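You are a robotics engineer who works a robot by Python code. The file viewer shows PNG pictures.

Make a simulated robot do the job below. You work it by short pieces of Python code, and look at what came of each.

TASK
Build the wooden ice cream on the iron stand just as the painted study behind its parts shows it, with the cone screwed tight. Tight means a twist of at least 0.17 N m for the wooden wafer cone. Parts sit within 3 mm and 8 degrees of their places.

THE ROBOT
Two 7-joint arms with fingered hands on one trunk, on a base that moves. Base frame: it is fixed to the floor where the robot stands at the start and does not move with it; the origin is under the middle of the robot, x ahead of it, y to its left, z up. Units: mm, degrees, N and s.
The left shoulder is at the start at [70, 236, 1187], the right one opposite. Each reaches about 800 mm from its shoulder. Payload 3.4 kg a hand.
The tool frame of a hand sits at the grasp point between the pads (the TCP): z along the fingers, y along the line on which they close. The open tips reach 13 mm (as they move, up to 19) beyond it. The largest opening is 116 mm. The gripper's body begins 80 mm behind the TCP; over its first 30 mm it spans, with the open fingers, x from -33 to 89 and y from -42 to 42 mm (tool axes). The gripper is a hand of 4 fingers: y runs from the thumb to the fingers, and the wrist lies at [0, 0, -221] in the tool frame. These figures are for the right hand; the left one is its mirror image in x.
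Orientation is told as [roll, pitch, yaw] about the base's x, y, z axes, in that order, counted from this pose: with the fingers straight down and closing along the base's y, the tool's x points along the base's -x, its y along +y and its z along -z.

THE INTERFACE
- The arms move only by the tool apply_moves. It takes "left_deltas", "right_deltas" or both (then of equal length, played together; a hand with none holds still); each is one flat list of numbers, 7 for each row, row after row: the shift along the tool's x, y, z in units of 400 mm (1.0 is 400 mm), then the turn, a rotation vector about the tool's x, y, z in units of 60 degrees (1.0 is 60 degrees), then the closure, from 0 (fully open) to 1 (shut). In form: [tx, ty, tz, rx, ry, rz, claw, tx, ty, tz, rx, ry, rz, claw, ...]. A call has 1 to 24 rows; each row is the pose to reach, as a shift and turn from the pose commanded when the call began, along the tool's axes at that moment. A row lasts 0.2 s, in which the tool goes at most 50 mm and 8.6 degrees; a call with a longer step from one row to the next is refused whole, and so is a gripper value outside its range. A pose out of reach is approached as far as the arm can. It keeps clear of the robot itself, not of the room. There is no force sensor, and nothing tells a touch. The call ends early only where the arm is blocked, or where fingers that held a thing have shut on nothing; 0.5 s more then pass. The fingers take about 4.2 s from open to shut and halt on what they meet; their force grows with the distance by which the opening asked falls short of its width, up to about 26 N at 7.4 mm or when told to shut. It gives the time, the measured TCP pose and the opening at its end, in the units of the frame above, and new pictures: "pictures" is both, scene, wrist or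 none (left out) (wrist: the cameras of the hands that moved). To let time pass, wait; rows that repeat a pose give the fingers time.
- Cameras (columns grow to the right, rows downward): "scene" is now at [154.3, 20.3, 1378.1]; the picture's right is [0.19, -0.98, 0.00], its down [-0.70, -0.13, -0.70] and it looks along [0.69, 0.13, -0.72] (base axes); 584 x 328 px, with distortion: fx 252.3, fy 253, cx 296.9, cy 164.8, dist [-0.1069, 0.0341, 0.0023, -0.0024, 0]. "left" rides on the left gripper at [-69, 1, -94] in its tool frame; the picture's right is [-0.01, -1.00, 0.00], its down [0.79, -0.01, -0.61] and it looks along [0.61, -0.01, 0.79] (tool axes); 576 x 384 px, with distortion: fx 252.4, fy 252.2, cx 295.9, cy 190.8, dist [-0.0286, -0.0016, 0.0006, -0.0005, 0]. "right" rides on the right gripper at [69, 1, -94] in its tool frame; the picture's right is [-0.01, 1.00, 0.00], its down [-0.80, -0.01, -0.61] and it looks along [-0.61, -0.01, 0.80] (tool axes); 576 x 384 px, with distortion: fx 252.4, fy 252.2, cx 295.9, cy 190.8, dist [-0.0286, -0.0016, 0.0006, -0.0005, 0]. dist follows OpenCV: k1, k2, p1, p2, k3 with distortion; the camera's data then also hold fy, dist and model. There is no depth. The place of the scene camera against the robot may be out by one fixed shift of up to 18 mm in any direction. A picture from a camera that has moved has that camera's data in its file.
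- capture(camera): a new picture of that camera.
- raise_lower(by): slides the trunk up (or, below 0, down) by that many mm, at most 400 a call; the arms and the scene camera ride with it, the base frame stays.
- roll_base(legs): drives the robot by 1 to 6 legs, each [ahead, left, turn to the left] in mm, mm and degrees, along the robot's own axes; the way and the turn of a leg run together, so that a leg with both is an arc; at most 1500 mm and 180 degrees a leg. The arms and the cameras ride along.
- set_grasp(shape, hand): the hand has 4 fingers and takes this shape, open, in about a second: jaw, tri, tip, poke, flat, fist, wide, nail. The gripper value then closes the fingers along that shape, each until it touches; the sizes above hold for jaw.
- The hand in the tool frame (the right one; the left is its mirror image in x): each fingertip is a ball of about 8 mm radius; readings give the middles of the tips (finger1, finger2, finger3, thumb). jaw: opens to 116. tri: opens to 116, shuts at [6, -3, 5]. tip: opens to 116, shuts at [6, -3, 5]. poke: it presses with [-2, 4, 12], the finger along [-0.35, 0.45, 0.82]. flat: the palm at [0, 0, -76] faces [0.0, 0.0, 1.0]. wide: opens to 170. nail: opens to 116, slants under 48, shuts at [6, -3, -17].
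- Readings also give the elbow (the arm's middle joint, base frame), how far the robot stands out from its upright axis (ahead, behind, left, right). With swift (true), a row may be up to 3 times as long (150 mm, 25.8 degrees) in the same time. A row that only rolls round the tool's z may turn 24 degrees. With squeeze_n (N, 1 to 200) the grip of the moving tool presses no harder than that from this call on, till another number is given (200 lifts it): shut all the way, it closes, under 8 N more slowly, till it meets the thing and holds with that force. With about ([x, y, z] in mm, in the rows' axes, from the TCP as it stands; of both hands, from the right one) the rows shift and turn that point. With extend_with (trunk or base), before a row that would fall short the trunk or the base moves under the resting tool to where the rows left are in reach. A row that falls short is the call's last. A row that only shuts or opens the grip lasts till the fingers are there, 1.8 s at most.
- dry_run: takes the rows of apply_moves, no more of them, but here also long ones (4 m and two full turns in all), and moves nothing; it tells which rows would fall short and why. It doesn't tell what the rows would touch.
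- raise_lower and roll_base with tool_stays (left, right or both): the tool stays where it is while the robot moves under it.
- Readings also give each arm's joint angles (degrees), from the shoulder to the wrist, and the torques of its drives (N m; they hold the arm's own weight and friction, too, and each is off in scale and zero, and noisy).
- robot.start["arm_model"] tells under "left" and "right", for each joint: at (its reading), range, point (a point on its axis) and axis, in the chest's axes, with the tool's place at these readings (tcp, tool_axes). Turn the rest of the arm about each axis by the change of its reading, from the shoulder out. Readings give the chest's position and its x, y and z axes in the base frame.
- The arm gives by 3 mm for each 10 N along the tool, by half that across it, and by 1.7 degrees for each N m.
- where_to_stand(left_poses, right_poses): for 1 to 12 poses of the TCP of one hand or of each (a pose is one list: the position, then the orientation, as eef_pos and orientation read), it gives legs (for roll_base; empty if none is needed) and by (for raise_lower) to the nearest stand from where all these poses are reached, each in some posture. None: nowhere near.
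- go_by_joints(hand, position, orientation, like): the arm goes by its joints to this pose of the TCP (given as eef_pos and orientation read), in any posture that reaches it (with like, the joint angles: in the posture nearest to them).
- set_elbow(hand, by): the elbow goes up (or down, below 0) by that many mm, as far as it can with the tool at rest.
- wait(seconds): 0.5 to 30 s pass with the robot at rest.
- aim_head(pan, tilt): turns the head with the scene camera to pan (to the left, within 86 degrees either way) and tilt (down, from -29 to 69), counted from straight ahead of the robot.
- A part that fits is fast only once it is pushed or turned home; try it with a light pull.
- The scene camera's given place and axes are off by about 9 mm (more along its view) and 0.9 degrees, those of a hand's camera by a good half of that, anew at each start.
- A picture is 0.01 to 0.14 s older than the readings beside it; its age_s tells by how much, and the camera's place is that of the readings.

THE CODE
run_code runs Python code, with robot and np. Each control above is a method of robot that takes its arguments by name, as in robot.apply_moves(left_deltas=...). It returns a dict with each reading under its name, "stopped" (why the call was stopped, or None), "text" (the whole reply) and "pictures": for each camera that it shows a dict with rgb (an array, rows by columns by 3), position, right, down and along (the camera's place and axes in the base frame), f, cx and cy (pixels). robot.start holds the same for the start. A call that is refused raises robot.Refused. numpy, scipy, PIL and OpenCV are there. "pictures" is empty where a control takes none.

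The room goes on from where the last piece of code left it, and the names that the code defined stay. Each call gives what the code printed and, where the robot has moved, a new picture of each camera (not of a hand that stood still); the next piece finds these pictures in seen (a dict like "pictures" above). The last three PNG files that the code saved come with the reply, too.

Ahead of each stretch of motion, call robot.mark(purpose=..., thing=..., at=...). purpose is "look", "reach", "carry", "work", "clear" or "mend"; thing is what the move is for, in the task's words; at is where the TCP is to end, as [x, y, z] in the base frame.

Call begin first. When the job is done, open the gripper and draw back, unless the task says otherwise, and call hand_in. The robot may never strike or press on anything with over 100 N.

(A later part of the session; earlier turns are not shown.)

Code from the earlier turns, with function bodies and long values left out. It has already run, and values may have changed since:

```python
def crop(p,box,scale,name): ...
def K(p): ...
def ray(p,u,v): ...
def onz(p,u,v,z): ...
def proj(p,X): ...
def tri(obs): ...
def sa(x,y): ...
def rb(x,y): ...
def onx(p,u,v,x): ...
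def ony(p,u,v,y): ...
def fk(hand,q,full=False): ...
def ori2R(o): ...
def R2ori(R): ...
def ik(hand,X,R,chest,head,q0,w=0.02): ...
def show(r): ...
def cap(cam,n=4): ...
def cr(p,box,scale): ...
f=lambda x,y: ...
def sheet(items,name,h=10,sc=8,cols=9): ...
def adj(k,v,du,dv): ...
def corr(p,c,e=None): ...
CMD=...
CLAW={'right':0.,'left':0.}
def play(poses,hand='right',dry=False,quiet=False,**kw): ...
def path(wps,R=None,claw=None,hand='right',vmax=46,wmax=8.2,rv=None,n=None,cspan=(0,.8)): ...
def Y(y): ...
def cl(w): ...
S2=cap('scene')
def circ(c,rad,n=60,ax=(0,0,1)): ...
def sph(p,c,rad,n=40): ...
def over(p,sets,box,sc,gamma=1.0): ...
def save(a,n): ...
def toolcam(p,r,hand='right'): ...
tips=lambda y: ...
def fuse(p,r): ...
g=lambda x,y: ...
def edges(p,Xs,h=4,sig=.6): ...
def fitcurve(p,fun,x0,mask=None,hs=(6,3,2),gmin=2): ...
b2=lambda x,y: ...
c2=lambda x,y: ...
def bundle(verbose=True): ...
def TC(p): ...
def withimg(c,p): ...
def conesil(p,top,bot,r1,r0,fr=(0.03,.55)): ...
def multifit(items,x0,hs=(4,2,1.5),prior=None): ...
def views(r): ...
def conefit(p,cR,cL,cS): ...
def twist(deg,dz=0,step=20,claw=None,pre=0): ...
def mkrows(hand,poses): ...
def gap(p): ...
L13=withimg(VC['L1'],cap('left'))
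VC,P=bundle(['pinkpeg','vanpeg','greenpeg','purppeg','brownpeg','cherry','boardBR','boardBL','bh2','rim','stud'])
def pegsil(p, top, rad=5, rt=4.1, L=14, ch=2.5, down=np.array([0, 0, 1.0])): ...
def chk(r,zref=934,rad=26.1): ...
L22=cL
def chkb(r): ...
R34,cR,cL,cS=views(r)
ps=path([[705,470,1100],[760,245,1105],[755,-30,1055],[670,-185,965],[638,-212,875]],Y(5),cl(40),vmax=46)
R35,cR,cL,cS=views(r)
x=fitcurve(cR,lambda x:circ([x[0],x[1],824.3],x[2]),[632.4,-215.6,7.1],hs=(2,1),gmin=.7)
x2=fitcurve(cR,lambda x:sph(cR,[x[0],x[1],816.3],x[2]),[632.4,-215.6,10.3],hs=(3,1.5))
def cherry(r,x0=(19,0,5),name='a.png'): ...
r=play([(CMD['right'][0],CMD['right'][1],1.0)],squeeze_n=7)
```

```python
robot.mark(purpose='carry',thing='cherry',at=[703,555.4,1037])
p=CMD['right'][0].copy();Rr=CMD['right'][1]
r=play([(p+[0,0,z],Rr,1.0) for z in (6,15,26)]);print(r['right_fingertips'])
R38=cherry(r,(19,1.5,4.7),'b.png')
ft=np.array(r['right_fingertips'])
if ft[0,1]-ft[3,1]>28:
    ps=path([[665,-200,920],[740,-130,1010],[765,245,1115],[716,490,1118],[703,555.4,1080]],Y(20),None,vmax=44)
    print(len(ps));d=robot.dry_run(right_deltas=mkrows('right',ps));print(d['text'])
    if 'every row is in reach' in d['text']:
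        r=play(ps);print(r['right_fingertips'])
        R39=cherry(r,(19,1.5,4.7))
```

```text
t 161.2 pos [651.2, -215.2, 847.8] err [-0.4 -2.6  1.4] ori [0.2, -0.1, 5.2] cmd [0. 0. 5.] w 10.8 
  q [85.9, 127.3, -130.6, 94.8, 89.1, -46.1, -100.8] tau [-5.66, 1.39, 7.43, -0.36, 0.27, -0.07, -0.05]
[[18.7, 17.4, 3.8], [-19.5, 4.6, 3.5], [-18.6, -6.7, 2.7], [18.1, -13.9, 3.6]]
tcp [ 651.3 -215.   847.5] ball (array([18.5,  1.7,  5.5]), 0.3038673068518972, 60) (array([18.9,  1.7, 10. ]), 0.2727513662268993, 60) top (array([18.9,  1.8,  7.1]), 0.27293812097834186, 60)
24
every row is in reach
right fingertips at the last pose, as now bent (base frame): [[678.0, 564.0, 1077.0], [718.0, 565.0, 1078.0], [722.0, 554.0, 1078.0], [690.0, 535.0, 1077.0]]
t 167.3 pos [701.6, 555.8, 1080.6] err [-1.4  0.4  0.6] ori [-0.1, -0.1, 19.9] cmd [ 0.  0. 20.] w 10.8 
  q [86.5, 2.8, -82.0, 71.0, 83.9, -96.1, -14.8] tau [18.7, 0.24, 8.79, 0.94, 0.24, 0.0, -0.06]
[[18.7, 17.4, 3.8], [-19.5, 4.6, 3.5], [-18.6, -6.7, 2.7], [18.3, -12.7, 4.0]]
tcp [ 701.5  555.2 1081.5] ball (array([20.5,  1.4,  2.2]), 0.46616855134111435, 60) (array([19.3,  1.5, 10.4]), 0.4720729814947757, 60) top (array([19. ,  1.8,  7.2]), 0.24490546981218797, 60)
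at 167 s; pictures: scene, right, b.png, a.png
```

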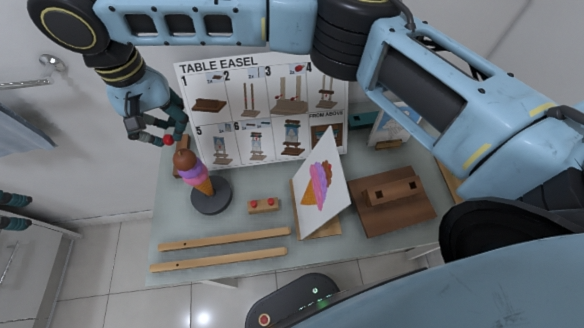

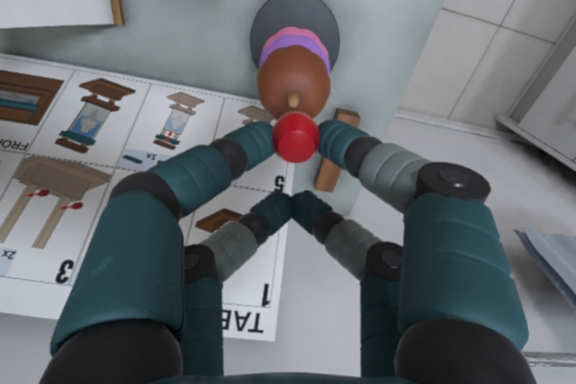

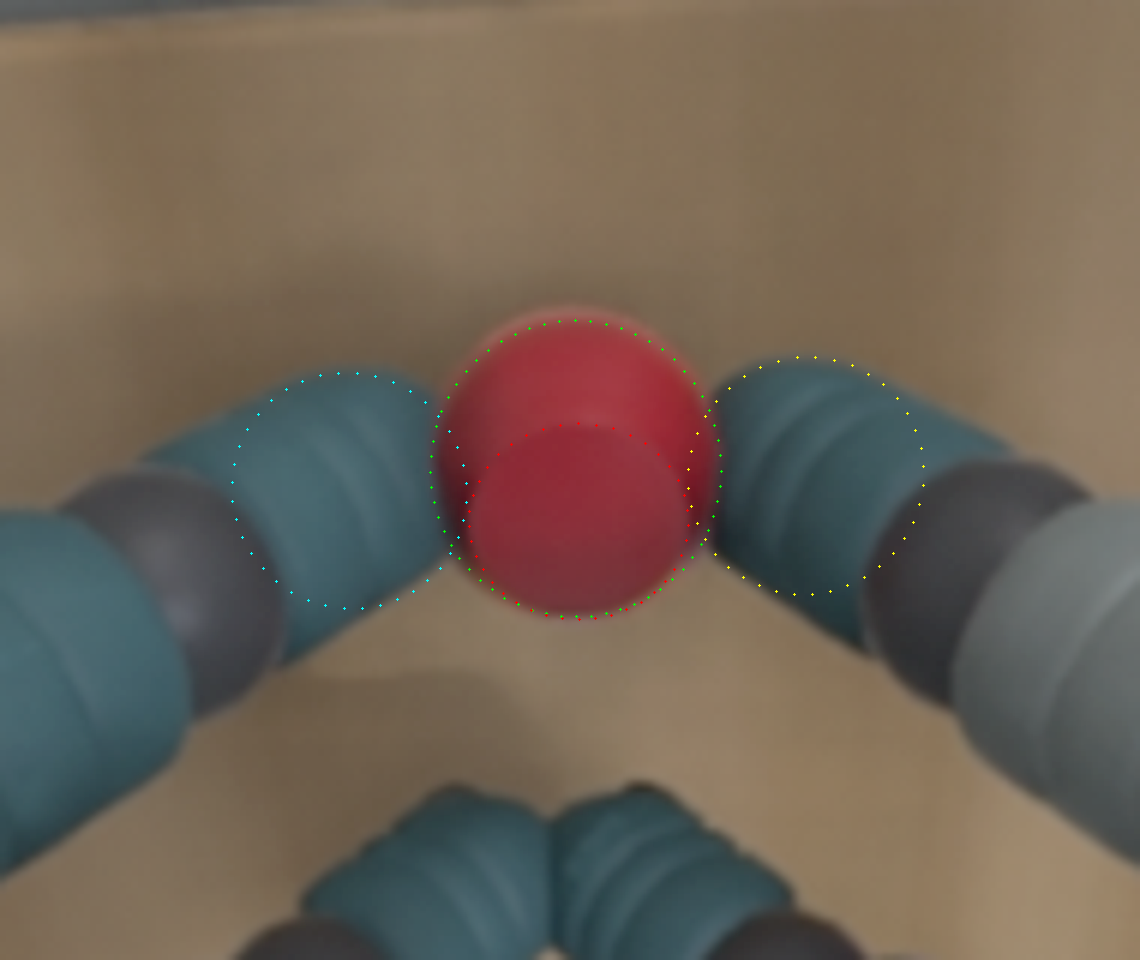

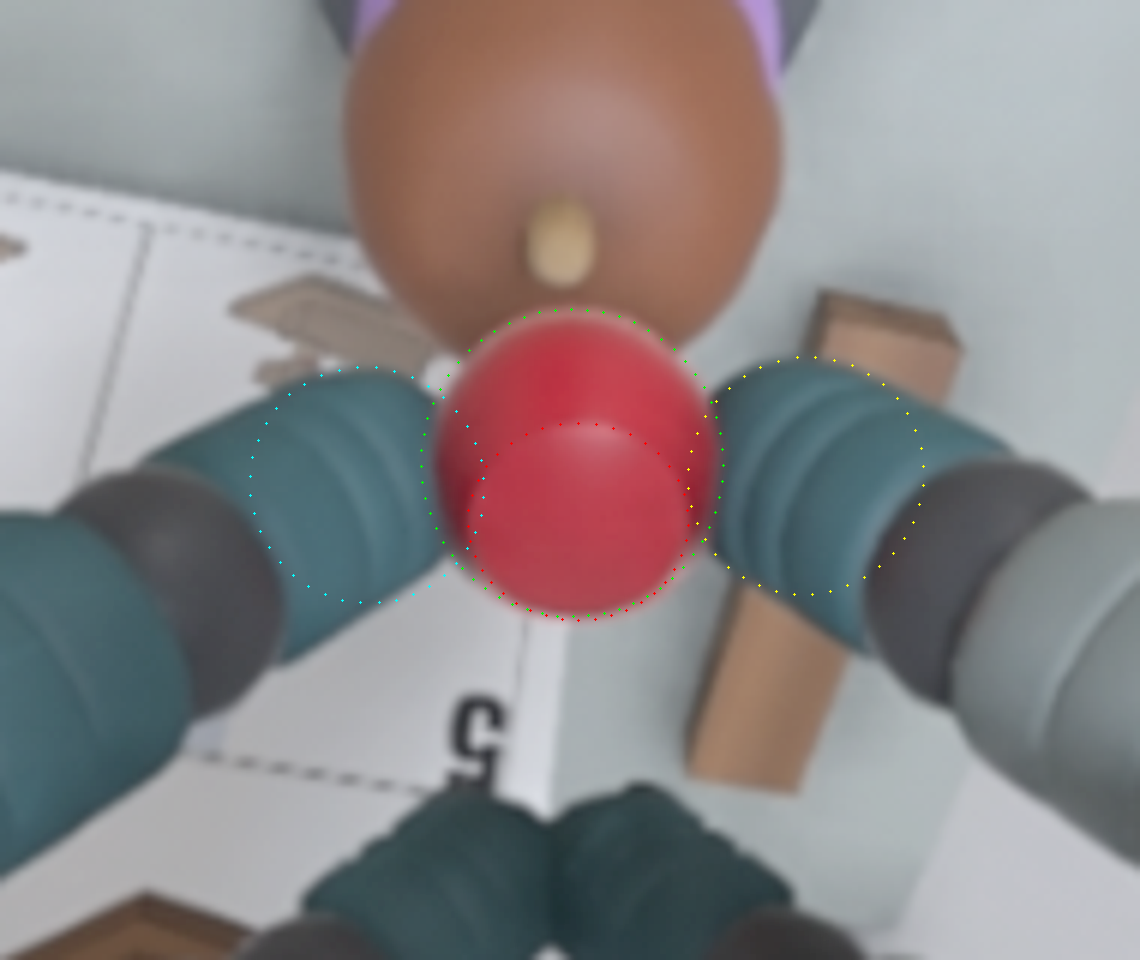

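```python
T=TC(R39);h=R39['tcp'][2]
pg=onz(T,293,102.8,h-1034.6);print('peg in tool',pg,'base',R39['tcp']+R39['R']@pg)
T34=TC(R34);pg34=onz(T34,*f(732,349),R34['tcp'][2]-1034.6);print('earlier',R34['tcp']+R34['R']@pg34)
def under(q):
    T=TC(q);h=q['tcp'][2]
    a=fitcurve(T,lambda x:circ([x[0],x[1],h-1001],23.8,120),[19.5,1],hs=(3,2),mask=lambda e:e[:,1]<proj(T,[19,0,h-1001])[0,1])[0]
    b=fitcurve(T,lambda x:circ([x[0],x[1],h-971],27,120),[19.5,1],hs=(3,2),mask=lambda e:e[:,1]<proj(T,[25,0,h-971])[0,1])[0]
    print('   brown',a,'purple',b);return (a+b)/2
u0=under(R39)-pg[:2]
off=pg[:2]-[19.3,1.3];print('off',off)
p=CMD['right'][0]+R39['R']@np.r_[off*.7,0]
r=play(path([[p[0],p[1],1051.5]],vmax=8))
R40=cherry(r,(19,1.5,4.7));off=under(R40)-u0-[19.3,1.3];print('off',off)
cS=withimg(VC['S2'],cap('scene'));save(over(cS,[],(140,110,220,190),9,.6),'b.png')
```

```text
peg in tool [19.5  0.3 46.9] base [ 683.2  548.8 1034.6]
earlier [ 683.4  547.9 1034.6]
   brown [19.5  0.2] purple [19.4  0.7]
off [ 0.2 -1. ]
t 168.8 pos [702.3, 553.2, 1052.6] err [-0.8 -1.5  1.1] ori [-0.1, -0.1, 19.9] cmd [ 0.  0. 20.] w 10.8 
  q [83.6, 3.3, -83.6, 71.3, 81.8, -93.6, -14.9] tau [18.02, -0.38, 8.42, 1.32, 0.13, 0.05, 0.01]
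tcp [ 702.6  553.2 1053.1] ball (array([20.4,  1.5,  2.5]), 0.397800241210848, 60) (array([19.3,  1.5, 10.3]), 0.4466656262183546, 60) top (array([19. ,  1.8,  7.1]), 0.21155716948977407, 60)
   brown [19.6  1.7] purple [19.3  2.4]
off [0.2 0.6]
at 169 s; pictures: scene, right, a.png, b.png
```

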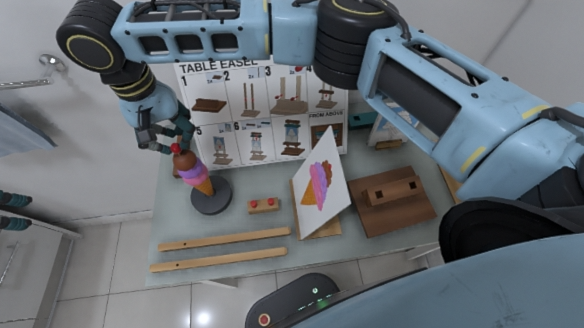

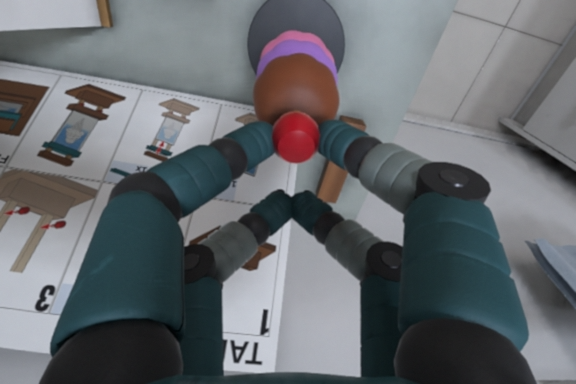

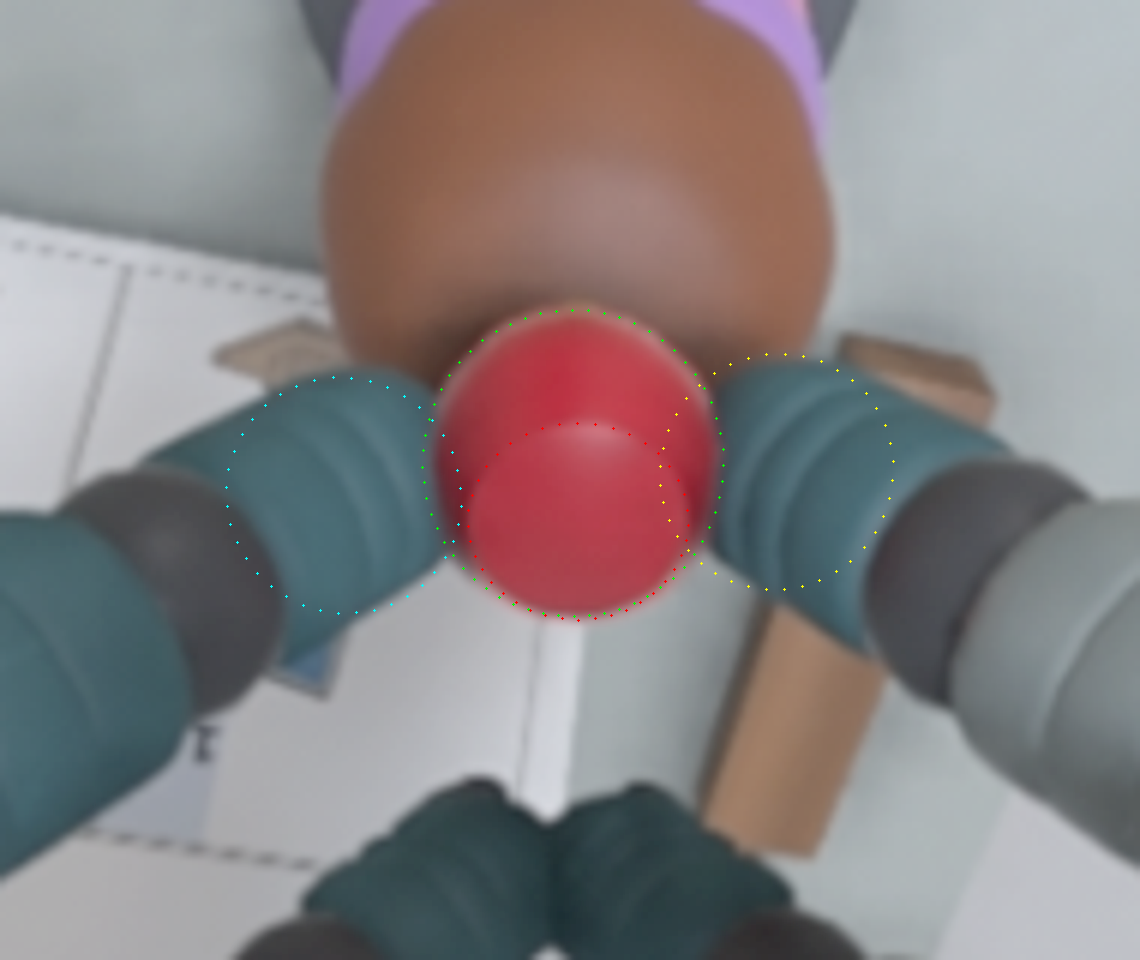

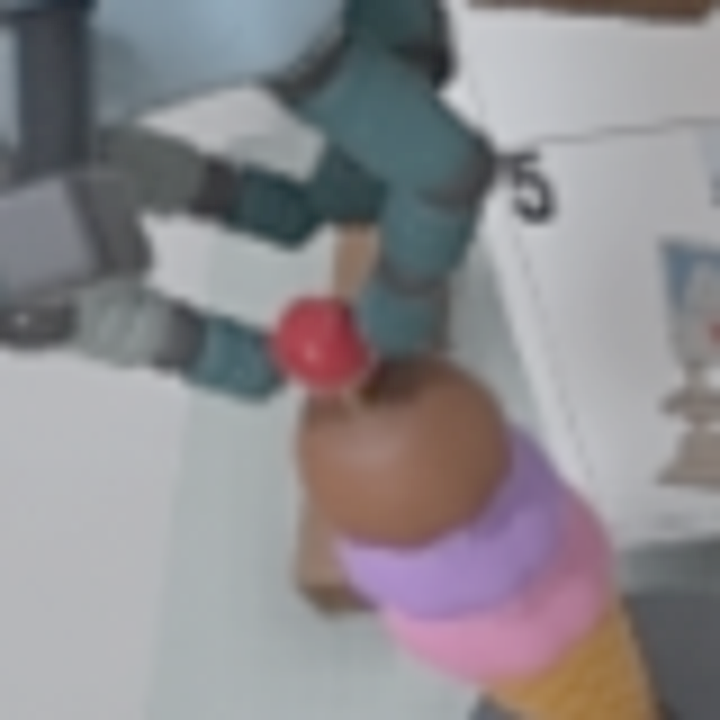

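```python
p=CMD['right'][0]+R40['R']@np.r_[off*.7,0]
r=play(path([[p[0],p[1],1048],[p[0],p[1],1041.5]],vmax=2.8));print(r['right_fingertips'])
R41=cherry(r,(19,1.5,4.7));print('off',under(R41)-u0-[19.3,1.3])
cS=withimg(VC['S2'],cap('scene'));save(over(cS,[],(140,110,220,190),9,.6),'b.png')
```

```text
t 170.4 pos [700.1, 553.7, 1042.7] err [-2.7 -1.4  1.2] ori [-0.1, -0.1, 19.9] cmd [ 0.  0. 20.] w 10.6 
  q [82.7, 3.1, -84.1, 71.1, 81.1, -92.7, -15.0] tau [18.24, -1.11, 8.76, 1.0, 0.17, 0.12, -0.04]
[[18.6, 15.5, 4.7], [-19.5, 4.6, 3.5], [-18.6, -6.7, 2.7], [17.8, -14.3, 3.5]]
tcp [ 701.4  554.  1042.8] ball (array([20.2,  1.2,  2.8]), 0.362568833994923, 60) (array([19.3,  1.3, 10.3]), 0.4781777488033574, 60) top (array([19. ,  1.4,  7.1]), 0.1244574572597464, 60)
   brown [19.3  1. ] purple [19.1  1.6]
off [-0.  -0.2]
at 170 s; pictures: scene, right, a.png, b.png
```

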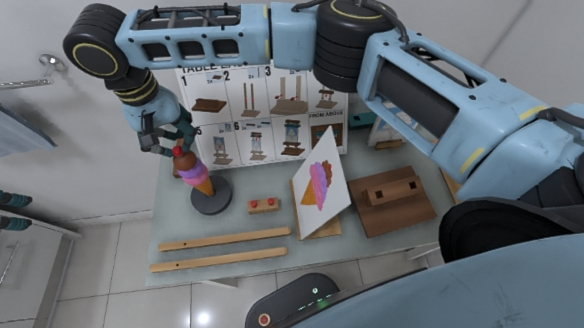

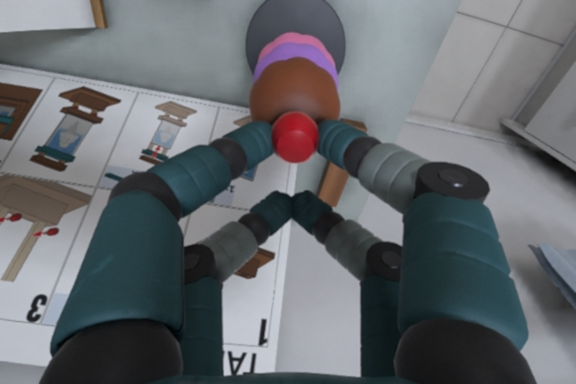

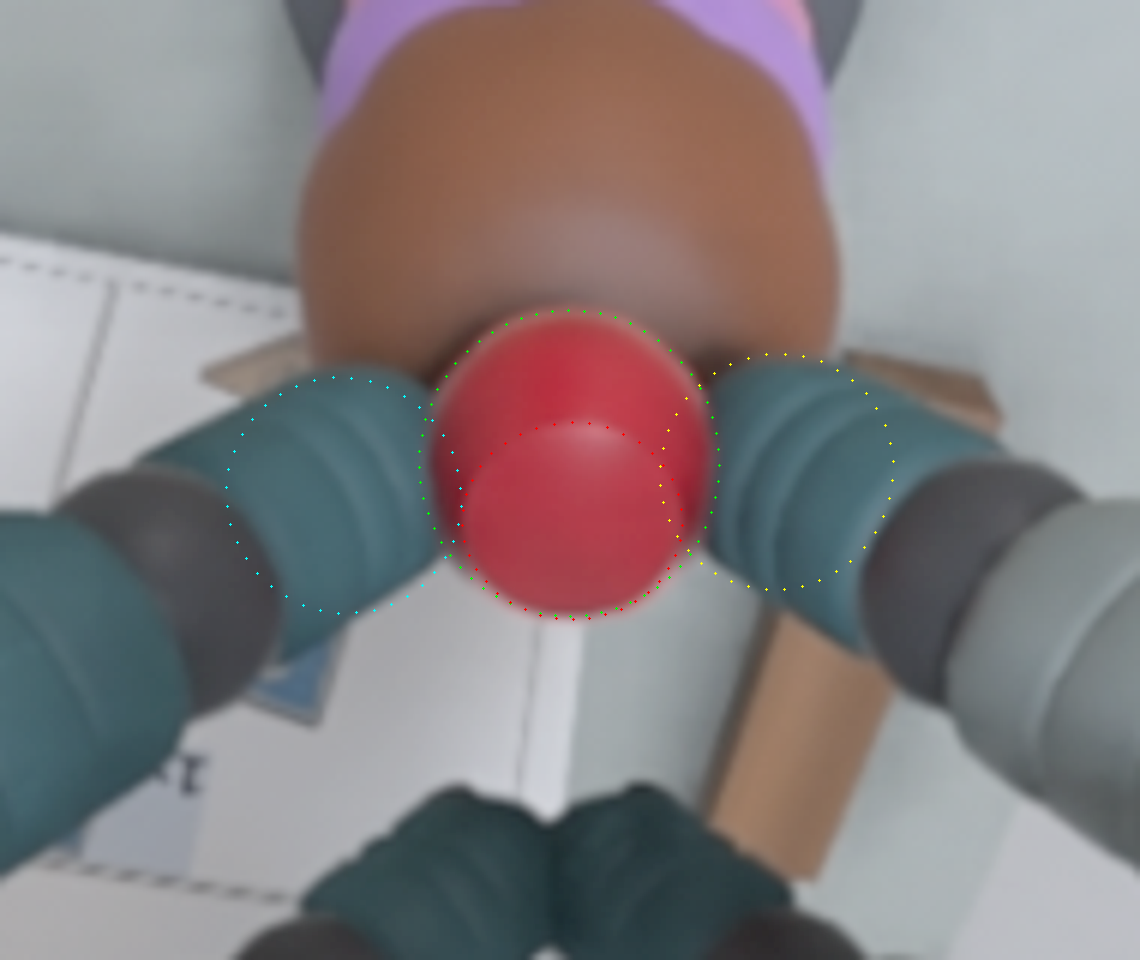

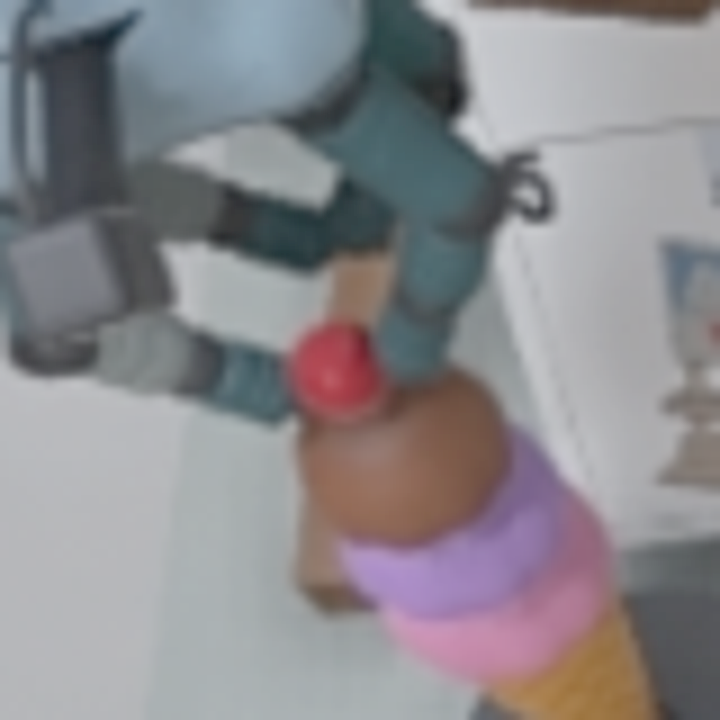

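```python
robot.mark(purpose='work',thing='cherry',at=[p[0],p[1],1033.5])
r=play(path([[p[0],p[1],1033.5]],vmax=2.5),squeeze_n=12);print(r['right_fingertips'])
R42=cherry(r,(19,1.5,4.7));print('off',under(R42)-u0-[19.3,1.3])
def disc(q):
    d=fitcurve(TC(q),lambda x:circ(x,55.8,160),[19.3,1.3,q['tcp'][2]-817.5],hs=(4,1.5),mask=lambda e:e[:,1]<60)[0];return d
for q in (R39,R40,R41,R42): print(q['tcp'],disc(q))
cS=withimg(VC['S2'],cap('scene'));save(over(cS,[],(140,110,220,190),9,.6),'b.png')
```

```text
t 171.9 pos [701.0, 553.3, 1038.2] err [-1.8 -1.8  4.7] ori [-0.1, 0.0, 19.9] cmd [ 0.  0. 20.] w 10.0 
  q [82.0, 3.1, -84.3, 70.6, 80.7, -92.1, -15.4] tau [15.47, -0.93, 6.13, 0.24, -0.01, 0.08, -0.04]
[[18.6, 15.5, 4.7], [-18.7, 3.8, 2.9], [-19.6, -6.0, 2.7], [18.6, -12.6, 3.5]]
tcp [ 701.9  553.6 1037.4] ball (array([19. ,  1.6,  3.6]), 0.4589570720569106, 60) (array([18.5,  1.6, 10.2]), 0.4329252231613351, 60) top (array([18.3,  1.4,  7.2]), 0.19435297726203216, 60)
   brown [19.4  1.3] purple [19.1  1.8]
off [0.  0.1]
[ 701.5  555.2 1081.5] [ 18.5   0.5 264.6]
[ 702.6  553.2 1053.1] [ 18.3   2.2 234.6]
[ 701.4  554.  1042.8] [ 18.1   1.4 225.3]
[ 701.9  553.6 1037.4] [ 18.    1.6 219. ]
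at 172 s; pictures: scene, right, a.png, b.png
```

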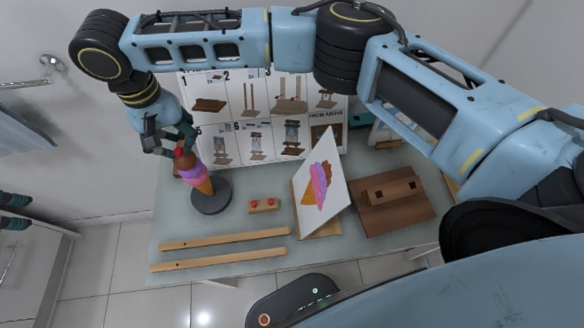

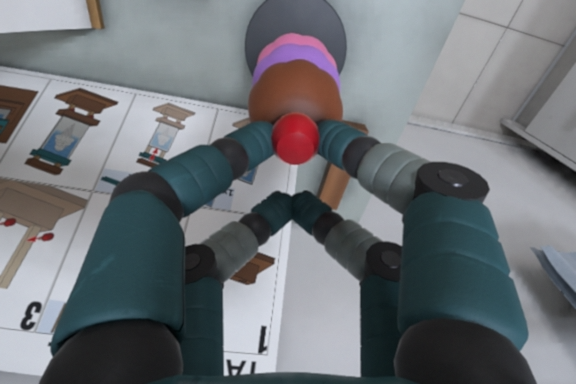

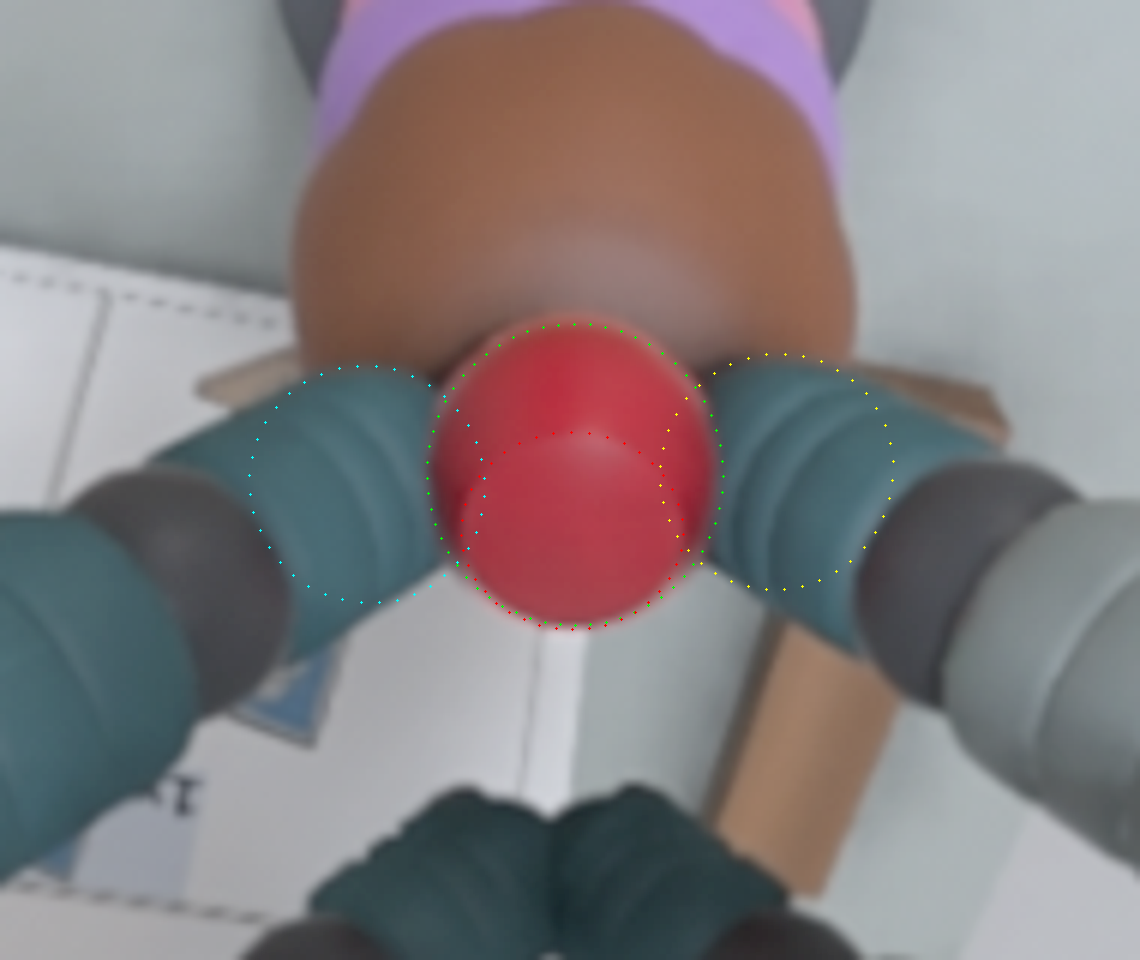

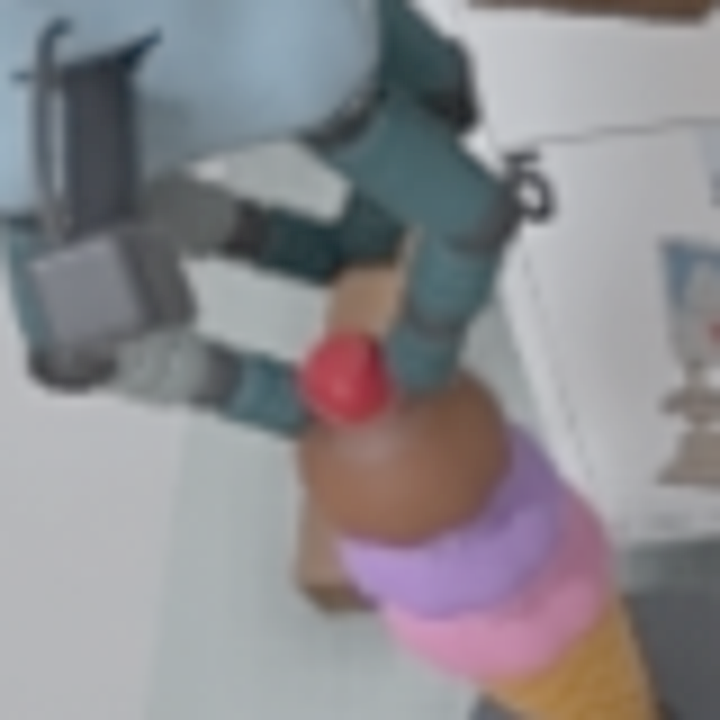

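```python
Rr=CMD['right'][1]
r=play([(np.array([p[0]-.4,p[1]-.3,z]),Rr,1.0) for z in (1033.4,1033,1032,1031.2)],squeeze_n=22);print(r['right_fingertips'])
R43=cherry(r,(19,1.5,4.7));under(R43)
r=play([(np.array([p[0]-.4,p[1]-.3,z]),Rr,1.0) for z in (1034,1036.5,1038.2,1039)]);print(r['right_fingertips'])
R44=cherry(r,(19,1.5,4.7));under(R44)
save(np.hstack([over(q,[],(235,20,355,180),4.5,.7) for q in (R42,R43,R44)]),'a.png')
```

```text
t 172.9 pos [700.5, 553.1, 1037.9] err [-1.9 -1.7  6.7] ori [0.0, 0.0, 19.9] cmd [ 0.  0. 20.] w 10.2 
  q [81.9, 3.1, -84.3, 70.8, 80.6, -92.1, -15.3] tau [13.13, -1.36, 5.27, 0.64, 0.22, 0.19, -0.01]
[[18.2, 15.2, 3.6], [-18.7, 3.8, 2.9], [-19.6, -6.0, 2.7], [17.9, -12.2, 3.1]]
tcp [ 701.4  553.4 1037.1] ball (array([19. ,  1.9,  3.2]), 0.4593761127868595, 60) (array([18.2,  1.9, 10.3]), 0.5023475458215836, 60) top (array([18. ,  1.7,  7.3]), 0.16410464810363404, 60)
   brown [19.1  1.6] purple [18.7  2. ]
t 174.0 pos [701.8, 553.1, 1040.4] err [-0.6 -1.7  1.4] ori [-0.1, -0.1, 19.9] cmd [ 0.  0. 20.] w 10.2 
  q [82.2, 3.2, -84.1, 71.2, 80.7, -92.5, -15.0] tau [19.41, -1.18, 8.98, 1.26, 0.22, 0.01, -0.05]
[[18.2, 15.2, 3.6], [-18.7, 3.8, 2.9], [-19.6, -6.0, 2.7], [17.9, -12.2, 3.1]]
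tcp [ 702.   553.6 1039.8] ball (array([19.8,  1.7,  2.3]), 0.7457521405953162, 60) (array([18.7,  1.7, 10.3]), 0.806019502820102, 60) top (array([18.2,  1.8,  7.2]), 0.19070800449553543, 60)
   brown [19.1  1.2] purple [18.8  1.7]
at 174 s; pictures: scene, right, a.png
```

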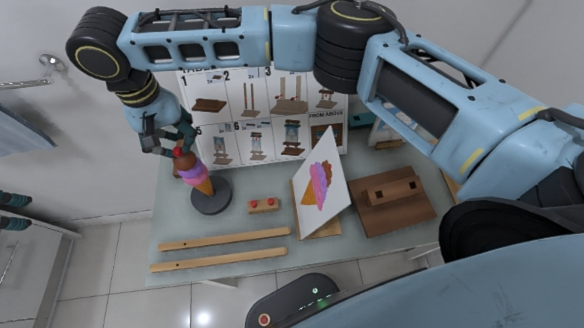

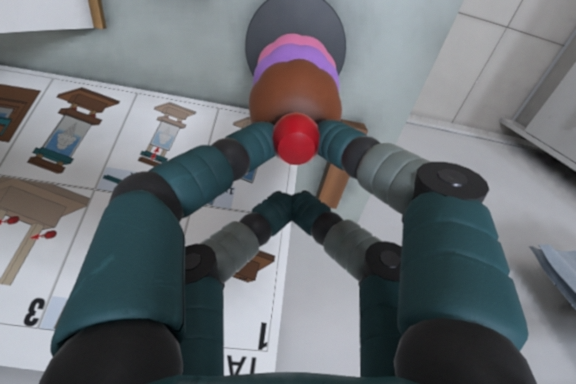

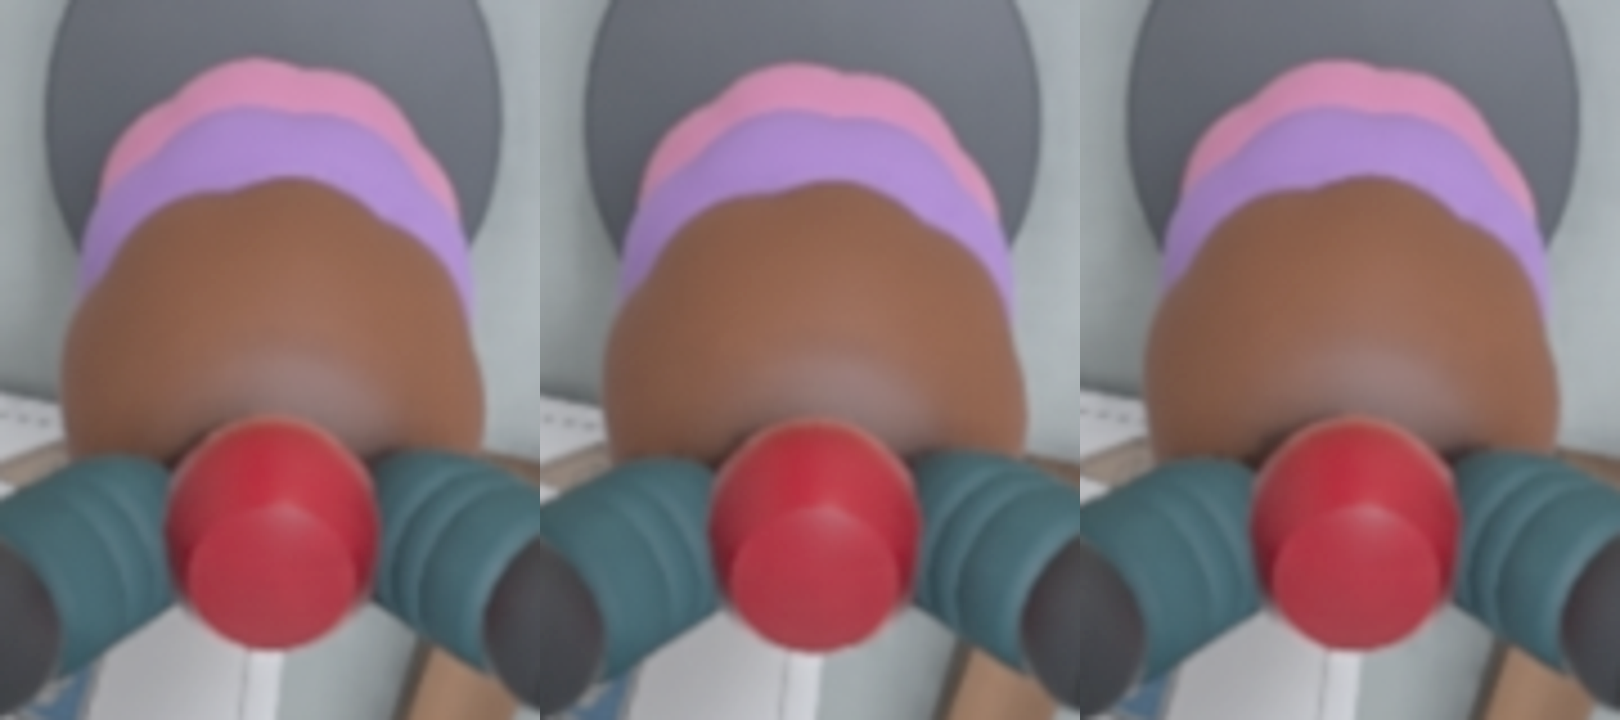

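```python
p=CMD['right'][0].copy()
robot.mark(purpose='work',thing='cherry',at=[p[0],p[1],1035])
r=play([(np.array([p[0],p[1],z]),Rr,1.0) for z in (1036.5,1035)])
robot.mark(purpose='clear',thing='cherry',at=[690,480,1135])
ps=[(np.array([p[0],p[1],1035]),Rr,cl(50))];CLAW['right']=cl(50)
ps+=path([[p[0],p[1],1085],[690,480,1135]],None,0.,vmax=26,cspan=(.2,1))
r=play(ps,squeeze_n=200)
R45,cR,cL,cS=views(r);S45=cS
c=np.array([683.5,548.8,1041.])
print('cherry top',fitcurve(cR,lambda x:circ([x[0],x[1],1041],x[2]),[683.5,548.8,7.1],hs=(2,1),gmin=.6))
print('cherry top z',fitcurve(cR,lambda x:circ([x[0],548.8,x[1]],7.1),[683.5,1041],hs=(2,1),gmin=.6))
crop(R45,(250,0,500,200),5,'a.png');save(over(cS,[],(150,125,245,220),8,.7),'b.png')
save(np.vstack([over(q,[],(140,40,520,290),2.6,.8) for q in (S2,S45)]),'c.png')
```

```text
t 174.6 pos [701.8, 553.7, 1036.6] err [-0.6 -1.1  1.6] ori [-0.1, -0.1, 19.9] cmd [ 0.  0. 20.] w 10.2 
  q [81.9, 3.3, -84.2, 71.2, 80.4, -92.3, -15.0] tau [16.8, -0.28, 8.02, 0.92, 0.22, 0.02, -0.09]
t 177.9 pos [689.3, 479.6, 1134.8] err [-0.7 -0.4 -0.2] ori [-0.1, -0.2, 19.9] cmd [ 0.  0. 20.] w 115.1 
  q [91.1, 18.3, -79.0, 93.7, 91.5, -101.1, -6.7] tau [16.67, 0.7, 8.66, 0.21, 0.27, 0.04, 0.0]
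cherry top (array([682.9, 548.3,   7.1]), 0.17230118859113128, 60)
cherry top z (array([ 683.2, 1040. ]), 0.22606744511831886, 60)
at 178 s; pictures: scene, right, a.png, b.png, c.png
```

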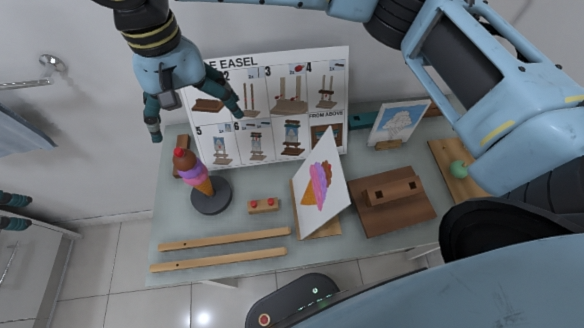

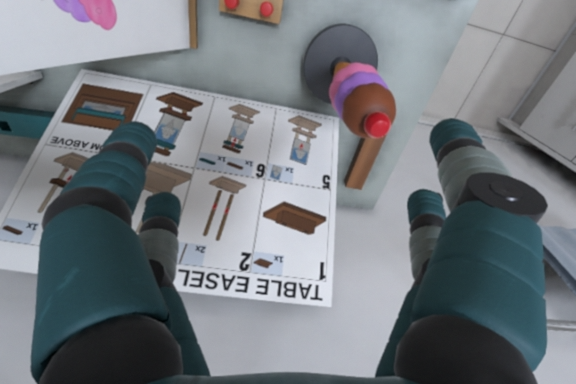

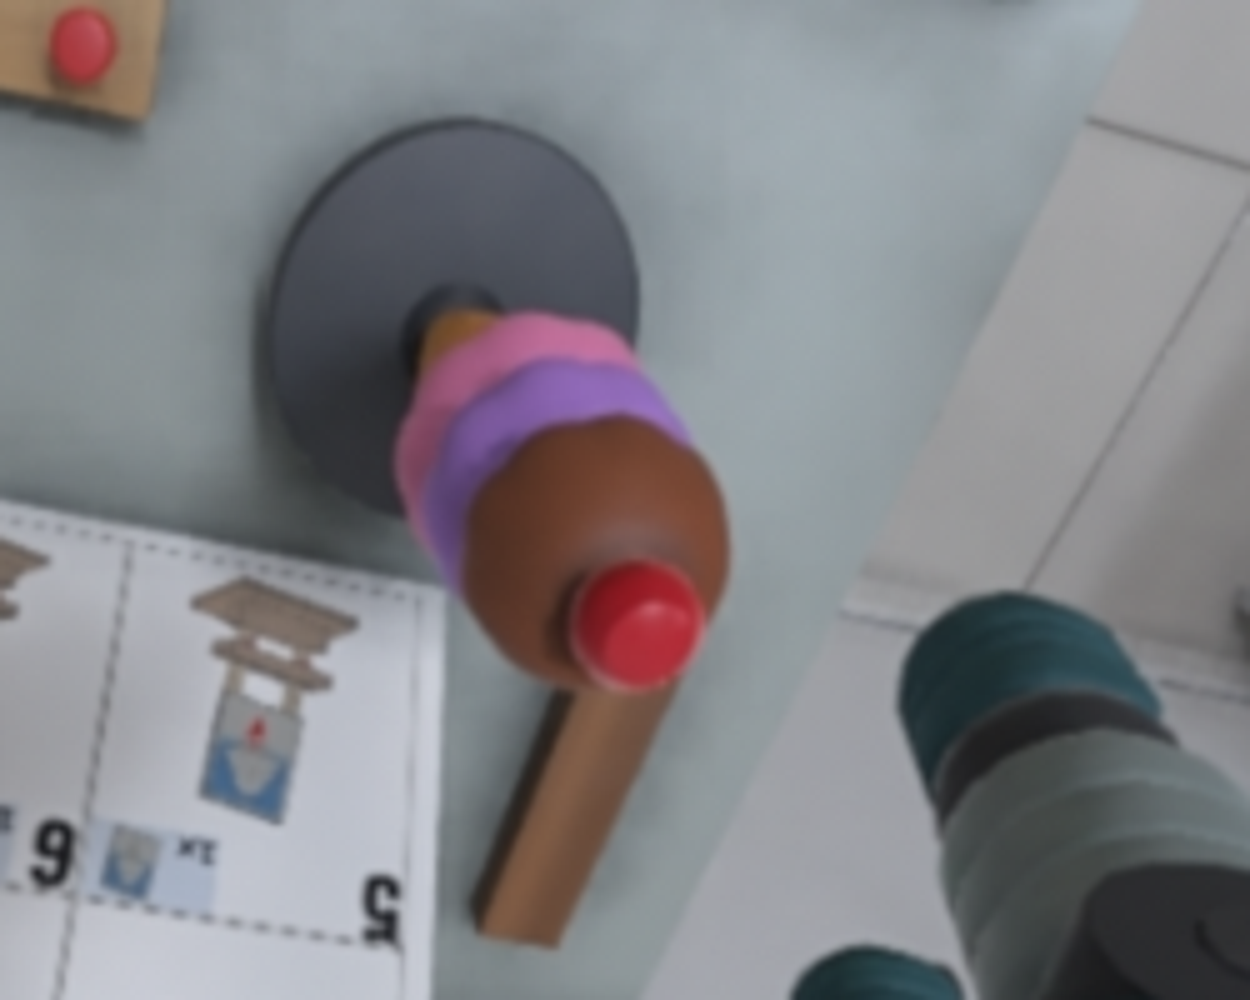

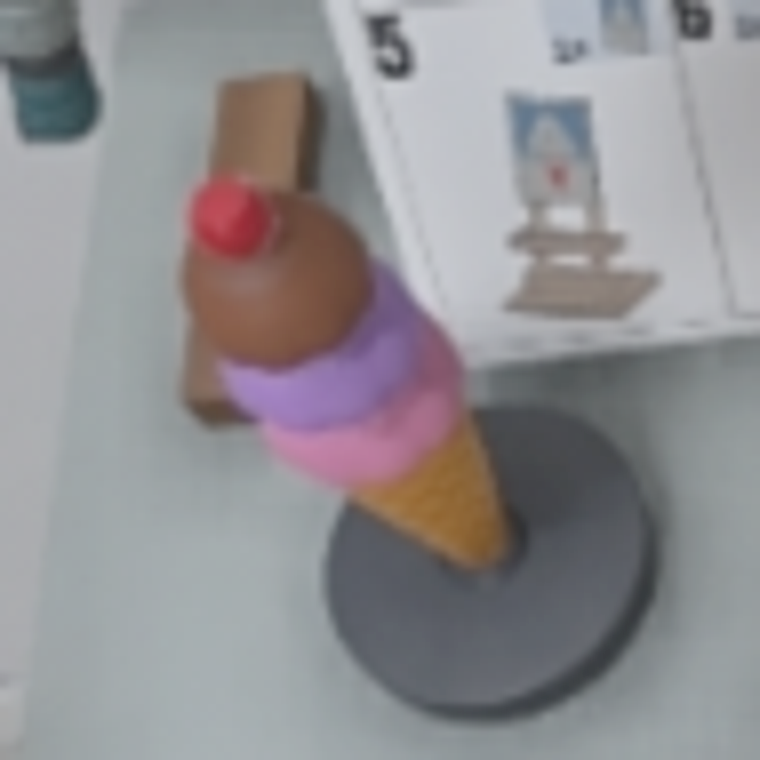

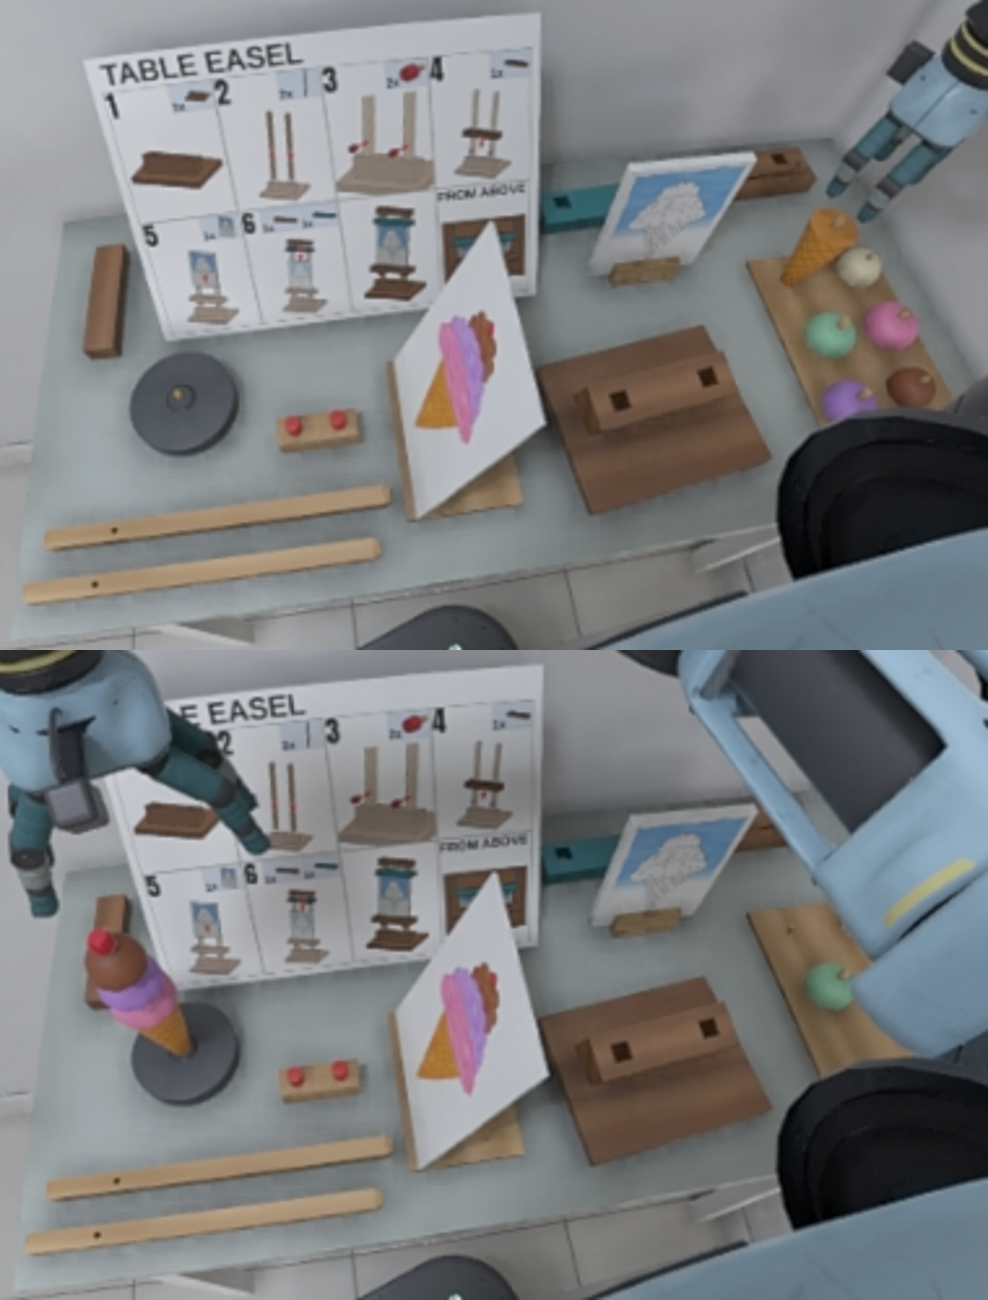

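```python
save(np.hstack([over(q,[],(475,0,530,40),10,.6) for q in (L13,L22,cL)]),'a.png')
```

```text
at 178 s; pictures: a.png
```

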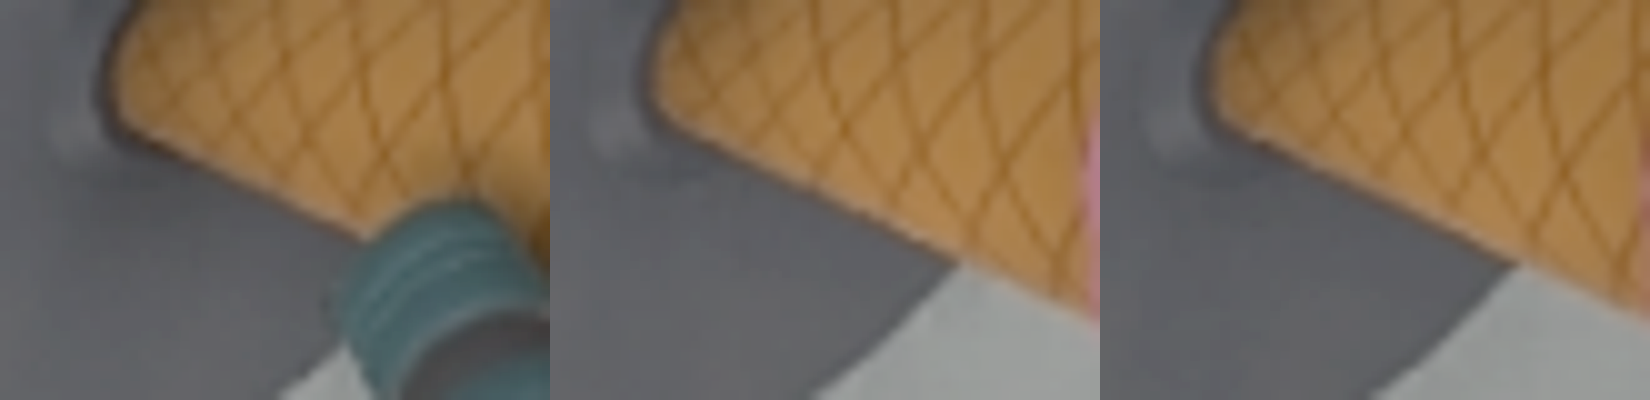

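Request:
hand_in()

```text
Handed in.
```

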